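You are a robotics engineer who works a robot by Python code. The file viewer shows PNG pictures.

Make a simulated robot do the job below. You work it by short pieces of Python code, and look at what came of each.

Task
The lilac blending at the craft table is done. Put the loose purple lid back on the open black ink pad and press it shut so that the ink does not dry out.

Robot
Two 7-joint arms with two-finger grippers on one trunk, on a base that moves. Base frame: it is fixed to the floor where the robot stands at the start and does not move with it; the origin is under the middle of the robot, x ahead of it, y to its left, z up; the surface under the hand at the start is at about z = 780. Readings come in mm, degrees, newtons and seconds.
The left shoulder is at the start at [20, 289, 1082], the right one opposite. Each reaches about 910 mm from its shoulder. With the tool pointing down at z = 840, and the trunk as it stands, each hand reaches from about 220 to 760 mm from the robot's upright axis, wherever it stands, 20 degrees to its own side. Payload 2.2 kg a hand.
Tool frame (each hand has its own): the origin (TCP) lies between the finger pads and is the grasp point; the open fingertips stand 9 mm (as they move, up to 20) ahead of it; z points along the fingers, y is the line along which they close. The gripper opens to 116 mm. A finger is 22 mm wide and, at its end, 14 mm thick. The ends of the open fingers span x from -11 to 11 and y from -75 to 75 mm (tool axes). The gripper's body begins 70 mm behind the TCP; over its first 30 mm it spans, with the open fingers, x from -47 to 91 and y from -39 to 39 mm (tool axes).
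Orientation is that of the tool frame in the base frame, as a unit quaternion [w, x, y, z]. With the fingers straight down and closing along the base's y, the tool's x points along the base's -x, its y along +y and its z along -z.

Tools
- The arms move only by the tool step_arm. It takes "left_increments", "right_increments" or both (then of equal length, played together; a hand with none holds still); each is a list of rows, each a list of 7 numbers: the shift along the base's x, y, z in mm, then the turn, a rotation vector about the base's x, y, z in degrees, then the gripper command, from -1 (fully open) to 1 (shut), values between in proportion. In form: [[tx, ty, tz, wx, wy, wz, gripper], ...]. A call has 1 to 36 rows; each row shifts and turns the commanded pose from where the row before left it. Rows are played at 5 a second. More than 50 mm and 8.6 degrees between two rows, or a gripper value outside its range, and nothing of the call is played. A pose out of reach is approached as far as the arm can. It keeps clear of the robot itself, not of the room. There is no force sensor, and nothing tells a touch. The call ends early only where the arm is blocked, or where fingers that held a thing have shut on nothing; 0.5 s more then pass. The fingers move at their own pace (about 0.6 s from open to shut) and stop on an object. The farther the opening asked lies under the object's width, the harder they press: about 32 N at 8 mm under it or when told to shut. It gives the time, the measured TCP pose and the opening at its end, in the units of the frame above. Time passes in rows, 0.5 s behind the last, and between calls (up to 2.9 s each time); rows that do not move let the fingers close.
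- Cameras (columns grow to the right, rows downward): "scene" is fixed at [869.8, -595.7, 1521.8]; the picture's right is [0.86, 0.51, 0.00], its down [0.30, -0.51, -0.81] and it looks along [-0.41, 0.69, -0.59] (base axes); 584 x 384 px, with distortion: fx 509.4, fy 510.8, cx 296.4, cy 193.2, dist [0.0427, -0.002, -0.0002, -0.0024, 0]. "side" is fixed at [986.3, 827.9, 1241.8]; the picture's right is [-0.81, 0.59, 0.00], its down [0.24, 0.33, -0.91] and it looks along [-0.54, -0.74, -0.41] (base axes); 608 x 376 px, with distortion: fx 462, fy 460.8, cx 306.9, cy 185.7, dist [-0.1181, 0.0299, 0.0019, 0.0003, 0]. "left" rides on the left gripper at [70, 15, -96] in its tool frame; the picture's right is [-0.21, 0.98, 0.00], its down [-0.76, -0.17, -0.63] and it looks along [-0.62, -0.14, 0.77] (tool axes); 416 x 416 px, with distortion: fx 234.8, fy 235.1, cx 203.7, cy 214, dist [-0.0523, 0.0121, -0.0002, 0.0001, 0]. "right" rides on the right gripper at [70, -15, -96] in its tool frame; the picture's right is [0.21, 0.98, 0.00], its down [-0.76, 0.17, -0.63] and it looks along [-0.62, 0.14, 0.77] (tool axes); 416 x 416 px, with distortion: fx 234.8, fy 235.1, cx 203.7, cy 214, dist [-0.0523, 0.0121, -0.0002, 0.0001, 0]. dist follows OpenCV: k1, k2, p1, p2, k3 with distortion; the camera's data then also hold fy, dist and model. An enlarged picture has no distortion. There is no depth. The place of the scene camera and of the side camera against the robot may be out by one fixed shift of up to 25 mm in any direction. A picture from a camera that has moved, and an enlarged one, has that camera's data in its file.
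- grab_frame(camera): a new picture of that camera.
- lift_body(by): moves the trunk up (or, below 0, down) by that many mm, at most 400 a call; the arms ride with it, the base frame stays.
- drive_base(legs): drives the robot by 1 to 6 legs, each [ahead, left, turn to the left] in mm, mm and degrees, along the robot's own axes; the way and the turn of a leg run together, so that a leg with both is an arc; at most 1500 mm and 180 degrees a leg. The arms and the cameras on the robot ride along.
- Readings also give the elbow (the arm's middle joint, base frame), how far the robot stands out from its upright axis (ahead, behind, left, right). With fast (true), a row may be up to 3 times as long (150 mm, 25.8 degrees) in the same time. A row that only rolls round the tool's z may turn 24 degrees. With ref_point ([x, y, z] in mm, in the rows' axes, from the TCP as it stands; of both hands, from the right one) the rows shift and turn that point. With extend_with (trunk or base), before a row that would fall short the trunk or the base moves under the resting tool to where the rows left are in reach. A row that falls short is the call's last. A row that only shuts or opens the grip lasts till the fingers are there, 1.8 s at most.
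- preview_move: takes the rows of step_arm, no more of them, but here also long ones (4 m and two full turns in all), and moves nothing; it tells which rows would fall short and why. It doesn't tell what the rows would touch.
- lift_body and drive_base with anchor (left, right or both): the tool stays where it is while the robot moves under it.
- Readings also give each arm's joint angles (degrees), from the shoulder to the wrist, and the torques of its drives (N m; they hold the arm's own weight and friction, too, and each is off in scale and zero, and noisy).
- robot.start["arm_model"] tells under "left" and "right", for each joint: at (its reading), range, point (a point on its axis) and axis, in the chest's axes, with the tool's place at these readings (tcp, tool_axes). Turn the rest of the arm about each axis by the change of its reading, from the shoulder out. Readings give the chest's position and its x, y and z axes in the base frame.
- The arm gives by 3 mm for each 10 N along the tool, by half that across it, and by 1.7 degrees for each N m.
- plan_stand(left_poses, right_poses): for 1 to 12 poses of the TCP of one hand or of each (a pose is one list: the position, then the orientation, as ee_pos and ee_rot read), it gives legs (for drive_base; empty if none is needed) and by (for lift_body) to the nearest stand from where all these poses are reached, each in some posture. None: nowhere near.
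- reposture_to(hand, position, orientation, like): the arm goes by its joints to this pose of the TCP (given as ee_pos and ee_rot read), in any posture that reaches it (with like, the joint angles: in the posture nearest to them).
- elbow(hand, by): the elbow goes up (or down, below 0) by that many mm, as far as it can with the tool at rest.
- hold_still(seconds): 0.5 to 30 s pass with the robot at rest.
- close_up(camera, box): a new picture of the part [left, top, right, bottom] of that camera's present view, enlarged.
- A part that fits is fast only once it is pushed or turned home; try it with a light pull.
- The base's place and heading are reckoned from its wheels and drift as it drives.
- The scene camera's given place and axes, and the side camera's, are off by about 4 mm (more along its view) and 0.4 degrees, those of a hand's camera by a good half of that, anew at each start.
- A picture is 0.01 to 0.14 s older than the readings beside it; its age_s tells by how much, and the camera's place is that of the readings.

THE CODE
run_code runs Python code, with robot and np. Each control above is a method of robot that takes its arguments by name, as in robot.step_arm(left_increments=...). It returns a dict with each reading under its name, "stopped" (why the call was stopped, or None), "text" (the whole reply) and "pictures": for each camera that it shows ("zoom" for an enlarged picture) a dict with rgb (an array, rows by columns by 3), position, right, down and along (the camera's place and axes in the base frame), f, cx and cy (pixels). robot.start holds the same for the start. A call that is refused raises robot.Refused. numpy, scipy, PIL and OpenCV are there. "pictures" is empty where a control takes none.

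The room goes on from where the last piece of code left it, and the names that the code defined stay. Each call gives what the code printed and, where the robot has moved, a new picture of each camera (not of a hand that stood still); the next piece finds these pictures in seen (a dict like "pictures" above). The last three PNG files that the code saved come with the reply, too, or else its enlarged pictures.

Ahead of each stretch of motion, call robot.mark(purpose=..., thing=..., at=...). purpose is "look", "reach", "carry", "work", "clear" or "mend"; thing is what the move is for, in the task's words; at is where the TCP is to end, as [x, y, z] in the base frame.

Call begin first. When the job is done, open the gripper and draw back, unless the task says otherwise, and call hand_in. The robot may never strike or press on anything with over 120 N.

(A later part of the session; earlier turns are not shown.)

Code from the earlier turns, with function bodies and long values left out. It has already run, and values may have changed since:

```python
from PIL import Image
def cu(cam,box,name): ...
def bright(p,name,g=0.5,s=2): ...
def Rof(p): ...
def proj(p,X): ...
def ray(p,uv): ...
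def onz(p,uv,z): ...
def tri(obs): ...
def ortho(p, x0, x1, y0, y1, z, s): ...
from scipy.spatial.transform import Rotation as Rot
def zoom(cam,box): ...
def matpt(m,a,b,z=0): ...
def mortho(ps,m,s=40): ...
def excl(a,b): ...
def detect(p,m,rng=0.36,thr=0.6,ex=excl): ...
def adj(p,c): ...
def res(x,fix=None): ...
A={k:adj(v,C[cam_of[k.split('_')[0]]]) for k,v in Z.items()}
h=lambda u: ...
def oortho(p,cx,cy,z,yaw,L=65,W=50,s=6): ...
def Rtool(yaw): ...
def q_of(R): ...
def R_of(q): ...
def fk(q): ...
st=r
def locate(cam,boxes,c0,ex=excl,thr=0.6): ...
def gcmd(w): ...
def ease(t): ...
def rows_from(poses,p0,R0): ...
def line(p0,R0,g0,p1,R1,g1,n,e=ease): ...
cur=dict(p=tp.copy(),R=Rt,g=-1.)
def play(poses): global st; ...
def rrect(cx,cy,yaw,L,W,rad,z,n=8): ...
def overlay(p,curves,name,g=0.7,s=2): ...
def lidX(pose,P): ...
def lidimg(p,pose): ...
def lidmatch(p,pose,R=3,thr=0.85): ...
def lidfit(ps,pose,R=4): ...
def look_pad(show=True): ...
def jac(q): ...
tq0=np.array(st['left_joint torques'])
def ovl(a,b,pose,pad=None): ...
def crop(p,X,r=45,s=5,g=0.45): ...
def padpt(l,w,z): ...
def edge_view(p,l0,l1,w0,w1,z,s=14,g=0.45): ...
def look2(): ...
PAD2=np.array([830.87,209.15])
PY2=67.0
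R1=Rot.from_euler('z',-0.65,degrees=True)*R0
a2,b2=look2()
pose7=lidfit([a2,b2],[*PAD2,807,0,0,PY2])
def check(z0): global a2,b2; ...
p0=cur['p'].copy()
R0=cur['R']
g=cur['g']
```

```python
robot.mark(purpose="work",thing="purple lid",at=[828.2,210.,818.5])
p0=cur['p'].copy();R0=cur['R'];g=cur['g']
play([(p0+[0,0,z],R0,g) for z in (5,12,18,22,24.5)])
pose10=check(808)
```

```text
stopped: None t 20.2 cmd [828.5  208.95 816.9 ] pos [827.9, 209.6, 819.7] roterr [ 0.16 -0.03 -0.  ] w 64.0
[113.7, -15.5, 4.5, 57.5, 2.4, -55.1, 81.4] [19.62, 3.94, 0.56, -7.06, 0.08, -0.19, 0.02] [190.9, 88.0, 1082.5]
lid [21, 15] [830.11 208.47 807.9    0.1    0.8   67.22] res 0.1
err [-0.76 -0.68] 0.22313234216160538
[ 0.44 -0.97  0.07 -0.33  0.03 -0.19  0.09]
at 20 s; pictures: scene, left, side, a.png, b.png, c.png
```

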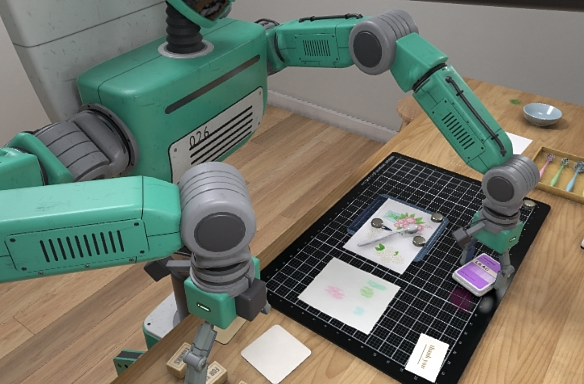

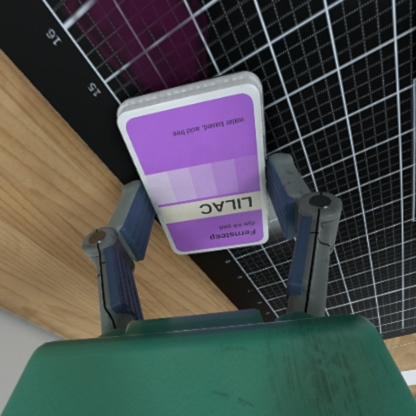

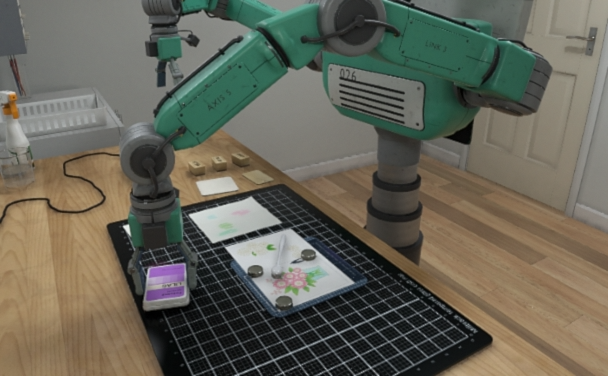

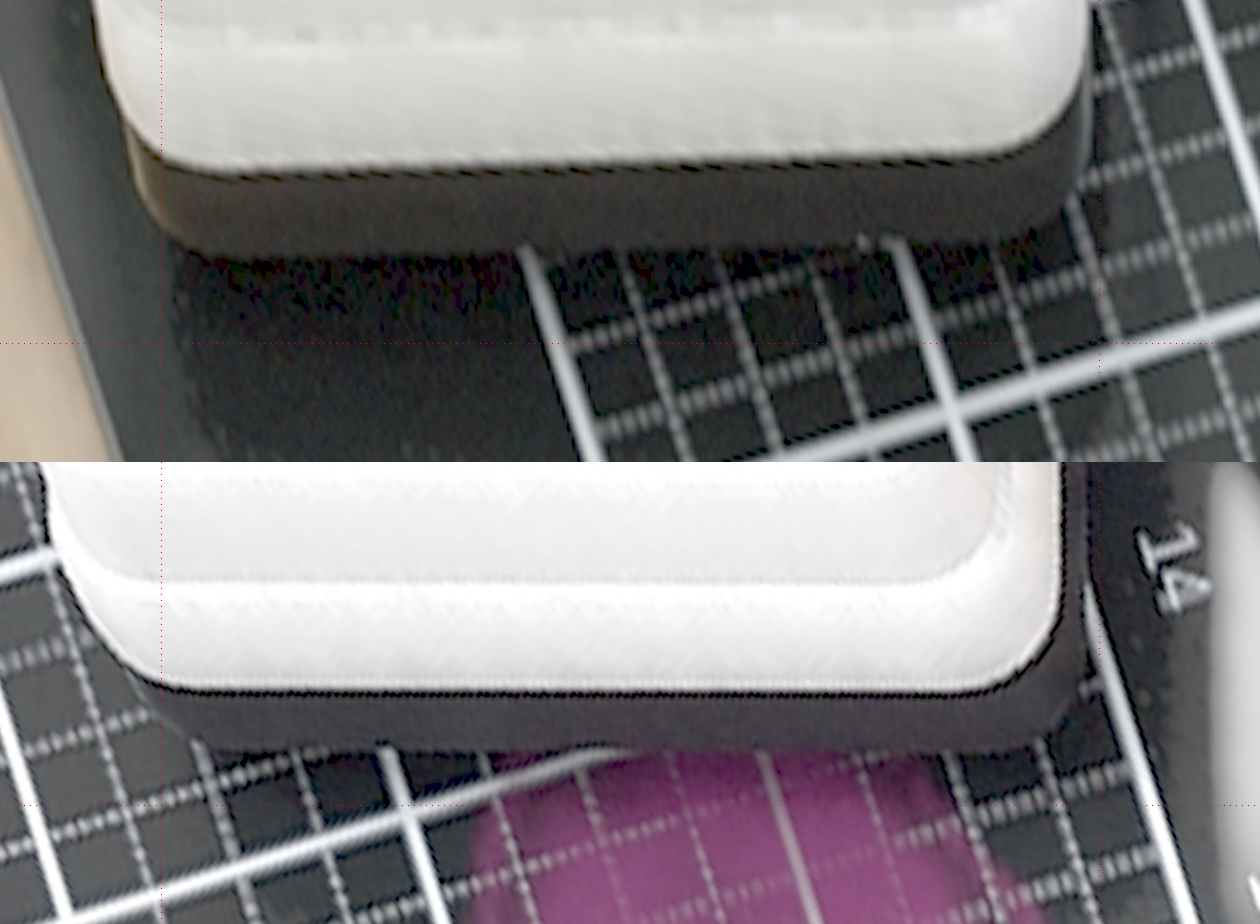

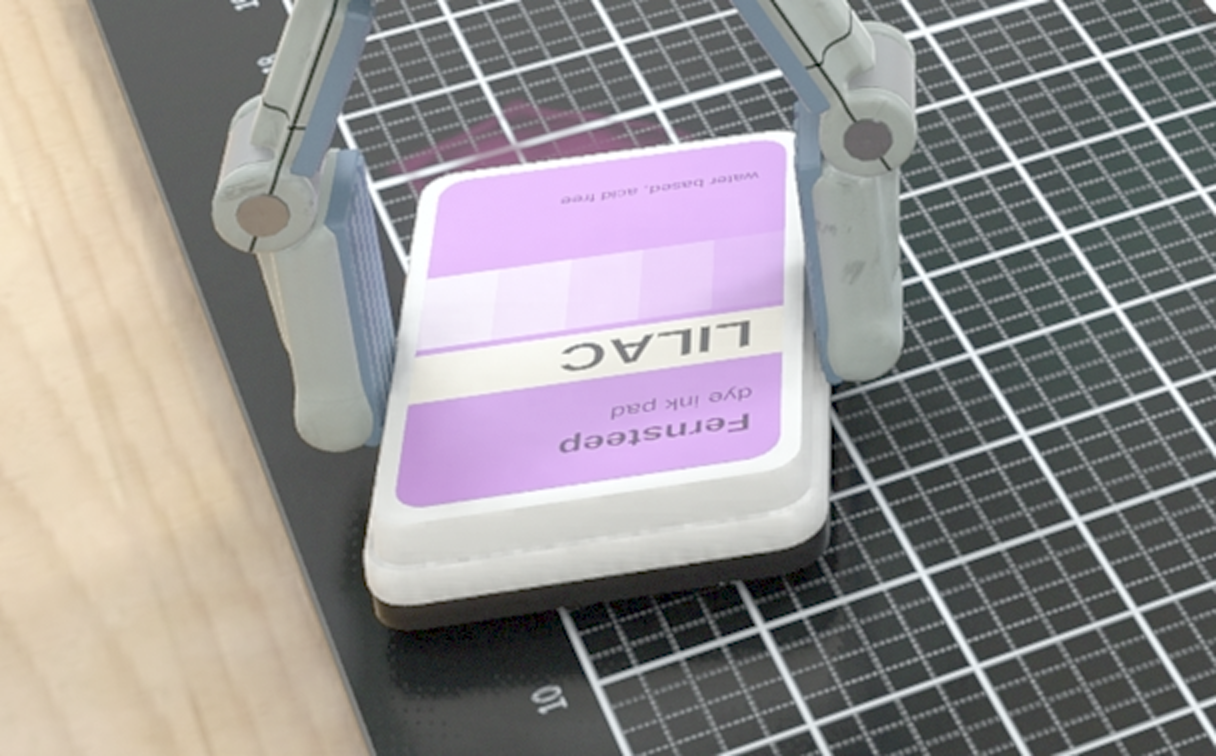

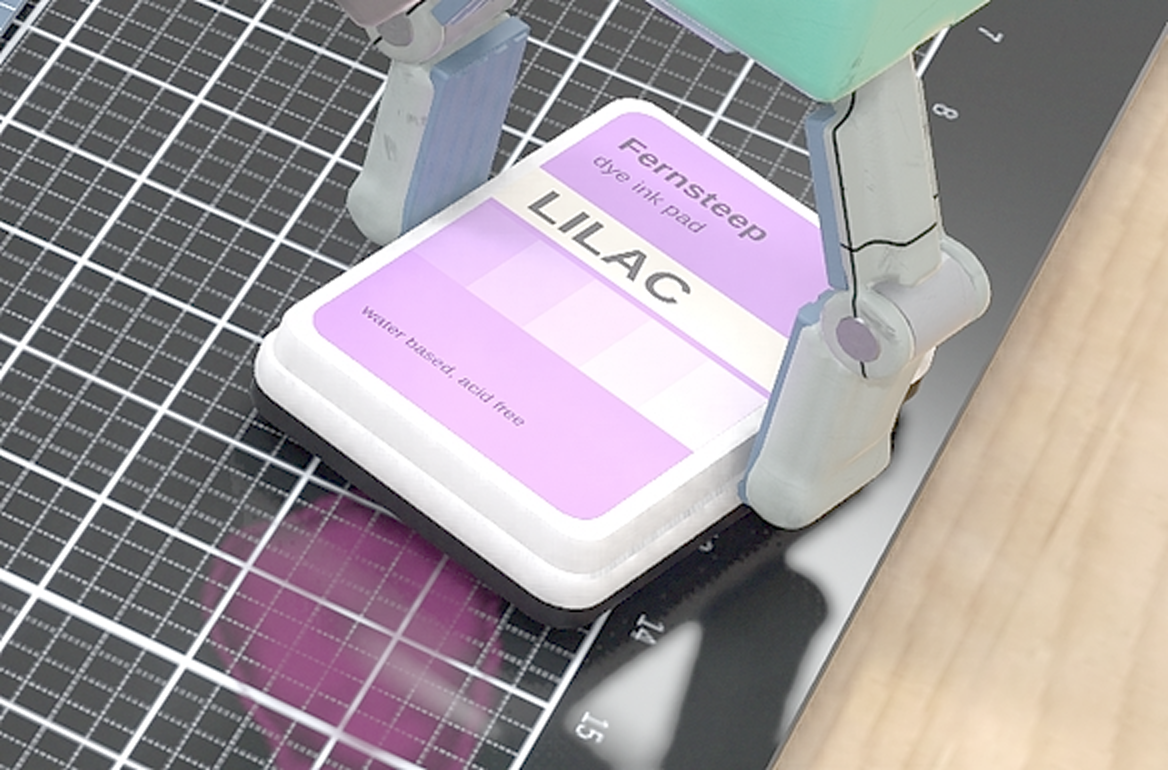

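```python
p0=cur['p'].copy();R0=cur['R'];g=cur['g']
robot.mark(purpose="carry",thing="closed ink pad",at=[828.,209.6,813.8])
play([(p0+[0,0,-z],R0,g) for z in (2.5,4.8,6)])
p0=cur['p'].copy()
ps=[(p0,R0,gcmd(88))]
n=10
for i in range(1,n+1):
    t=i/n; s=ease(np.clip((t-0.25)/0.75,0,1))
    ps.append((p0+[-120*s,70*s,150*ease(t)],R0,gcmd(88+28*min(1,2*t))))
robot.mark(purpose="clear",thing="closed ink pad",at=[708.,279.6,963.8])
play(ps)
pose11=check(803.6)
```

```text
stopped: None t 20.9 cmd [828.5  208.95 810.9 ] pos [827.5, 209.8, 814.5] roterr [ 0.29 -0.22  0.09] w 64.0
[113.3, -15.6, 4.4, 57.5, 2.3, -54.5, 81.4] [18.11, 4.95, 0.77, -5.53, -0.03, -0.36, 0.02] [190.6, 87.8, 1082.6]
stopped: None t 24.0 cmd [708.5  278.95 960.9 ] pos [707.4, 280.4, 963.1] roterr [-0.03 -0.16 -0.  ] w 114.5
[146.5, -7.9, 8.3, 95.8, 2.6, -49.5, 76.2] [14.04, 5.13, -0.22, -6.54, -0.04, -0.15, -0.01] [189.7, 90.8, 1080.4]
lid [23, 17] [830.29 208.29 803.79  -0.01   0.08  67.19] res 0.1
err [-0.58 -0.86] 0.19070179041789004
[-5.14  0.22 -0.71  0.19 -0.09 -0.15  0.06]
at 24 s; pictures: scene, left, side, a.png, b.png, c.png
```

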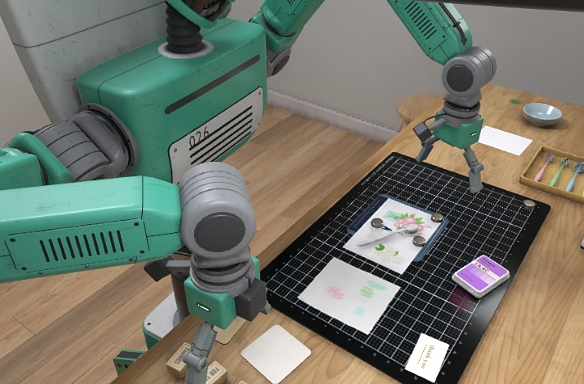

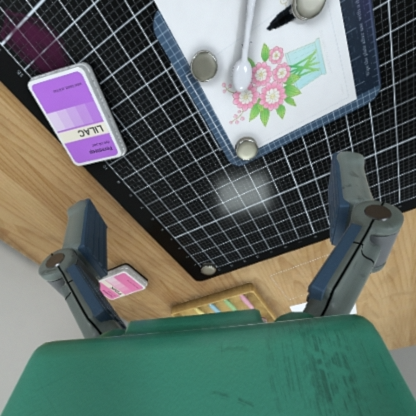

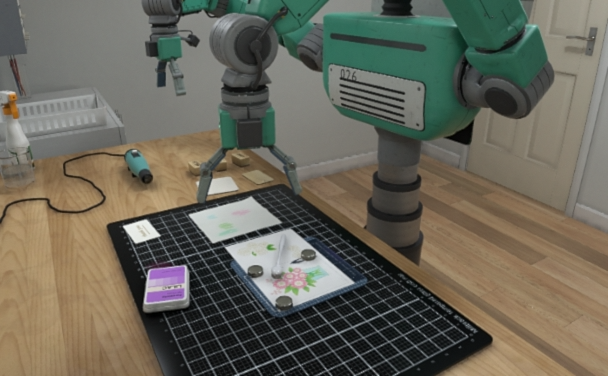

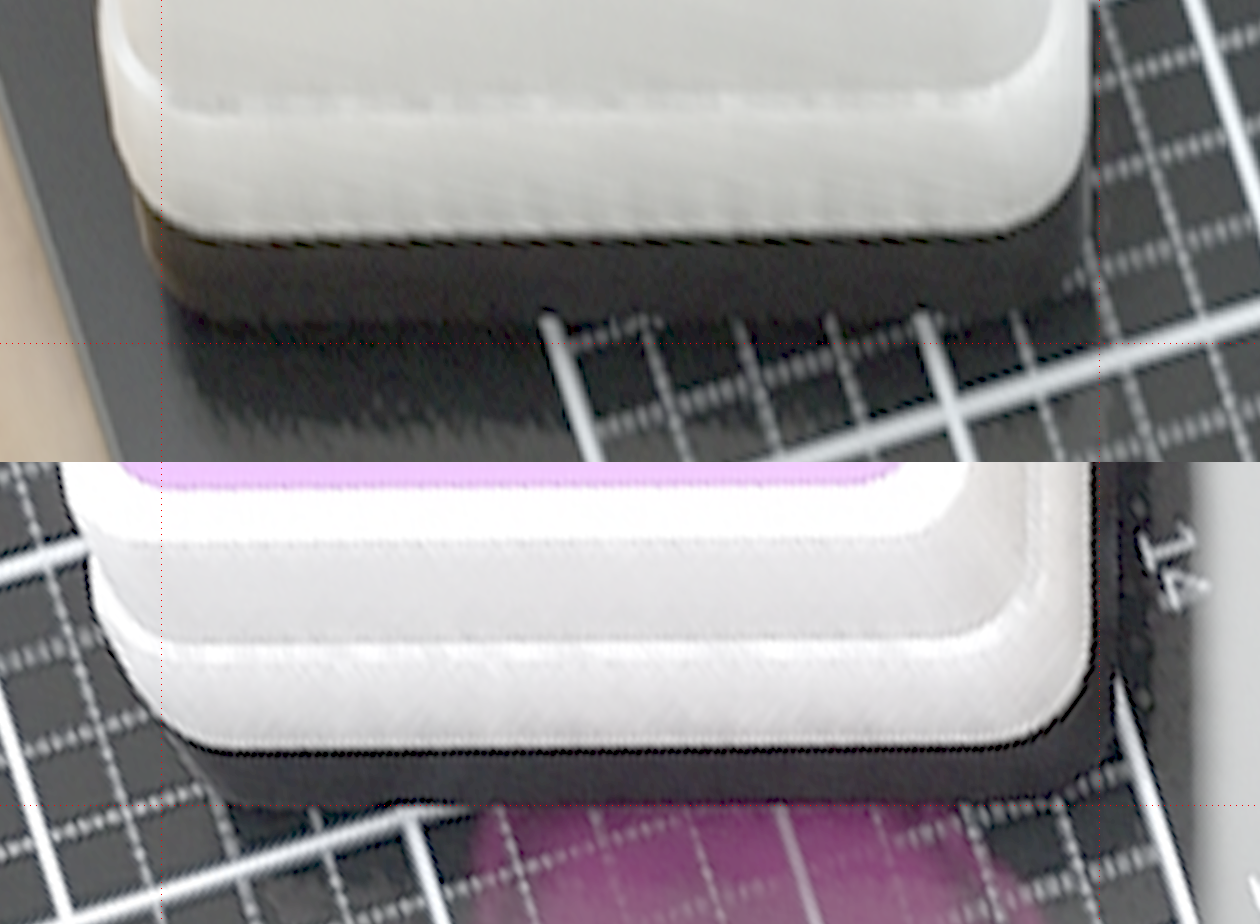

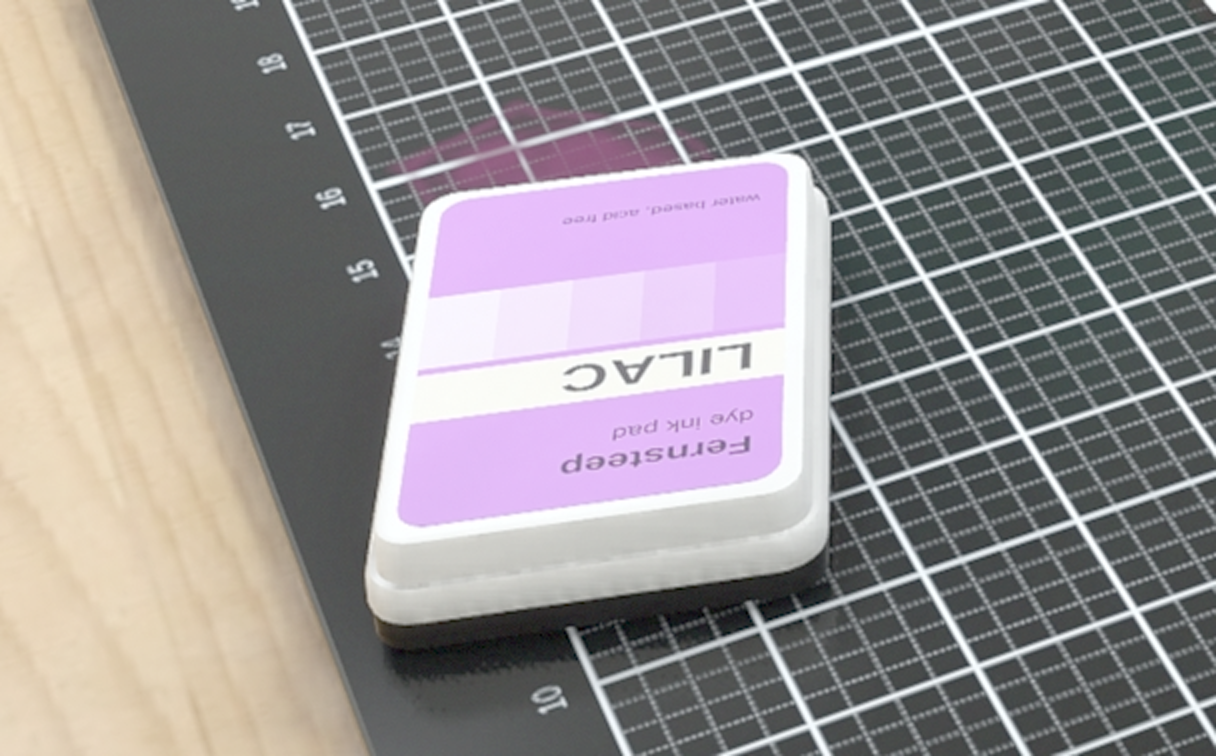

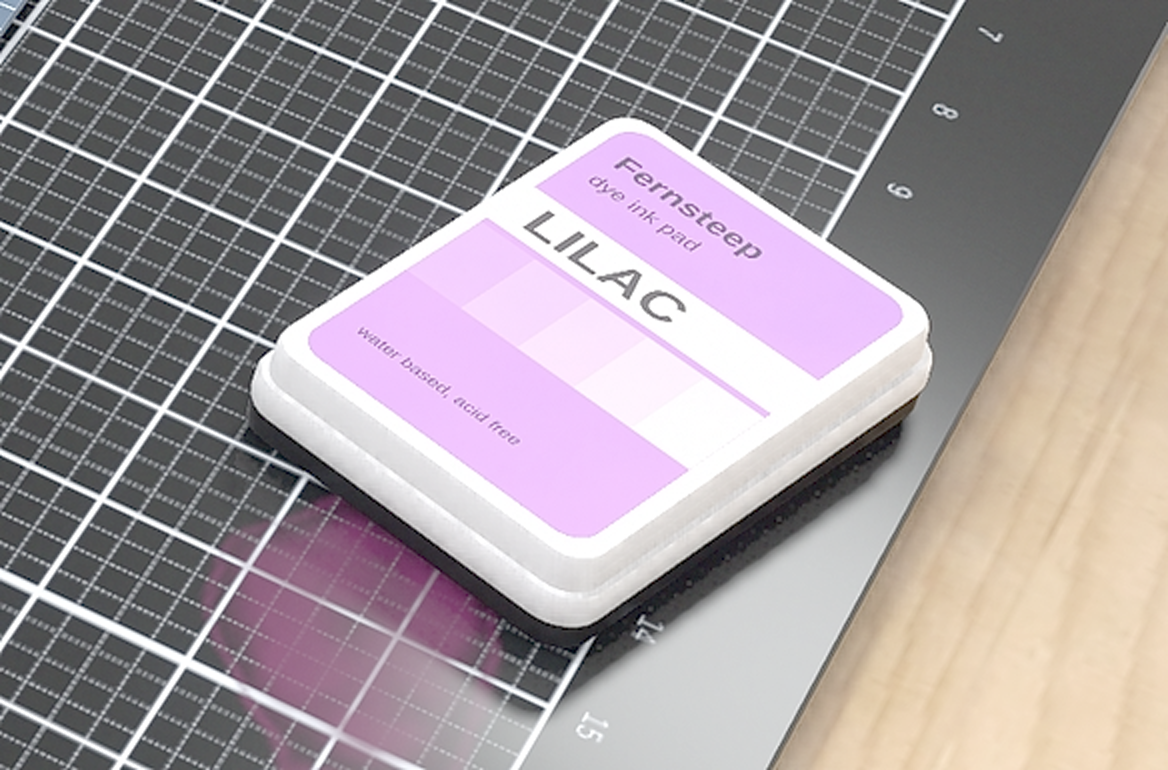

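Request:
hand_in()

```text
Handed in.
```

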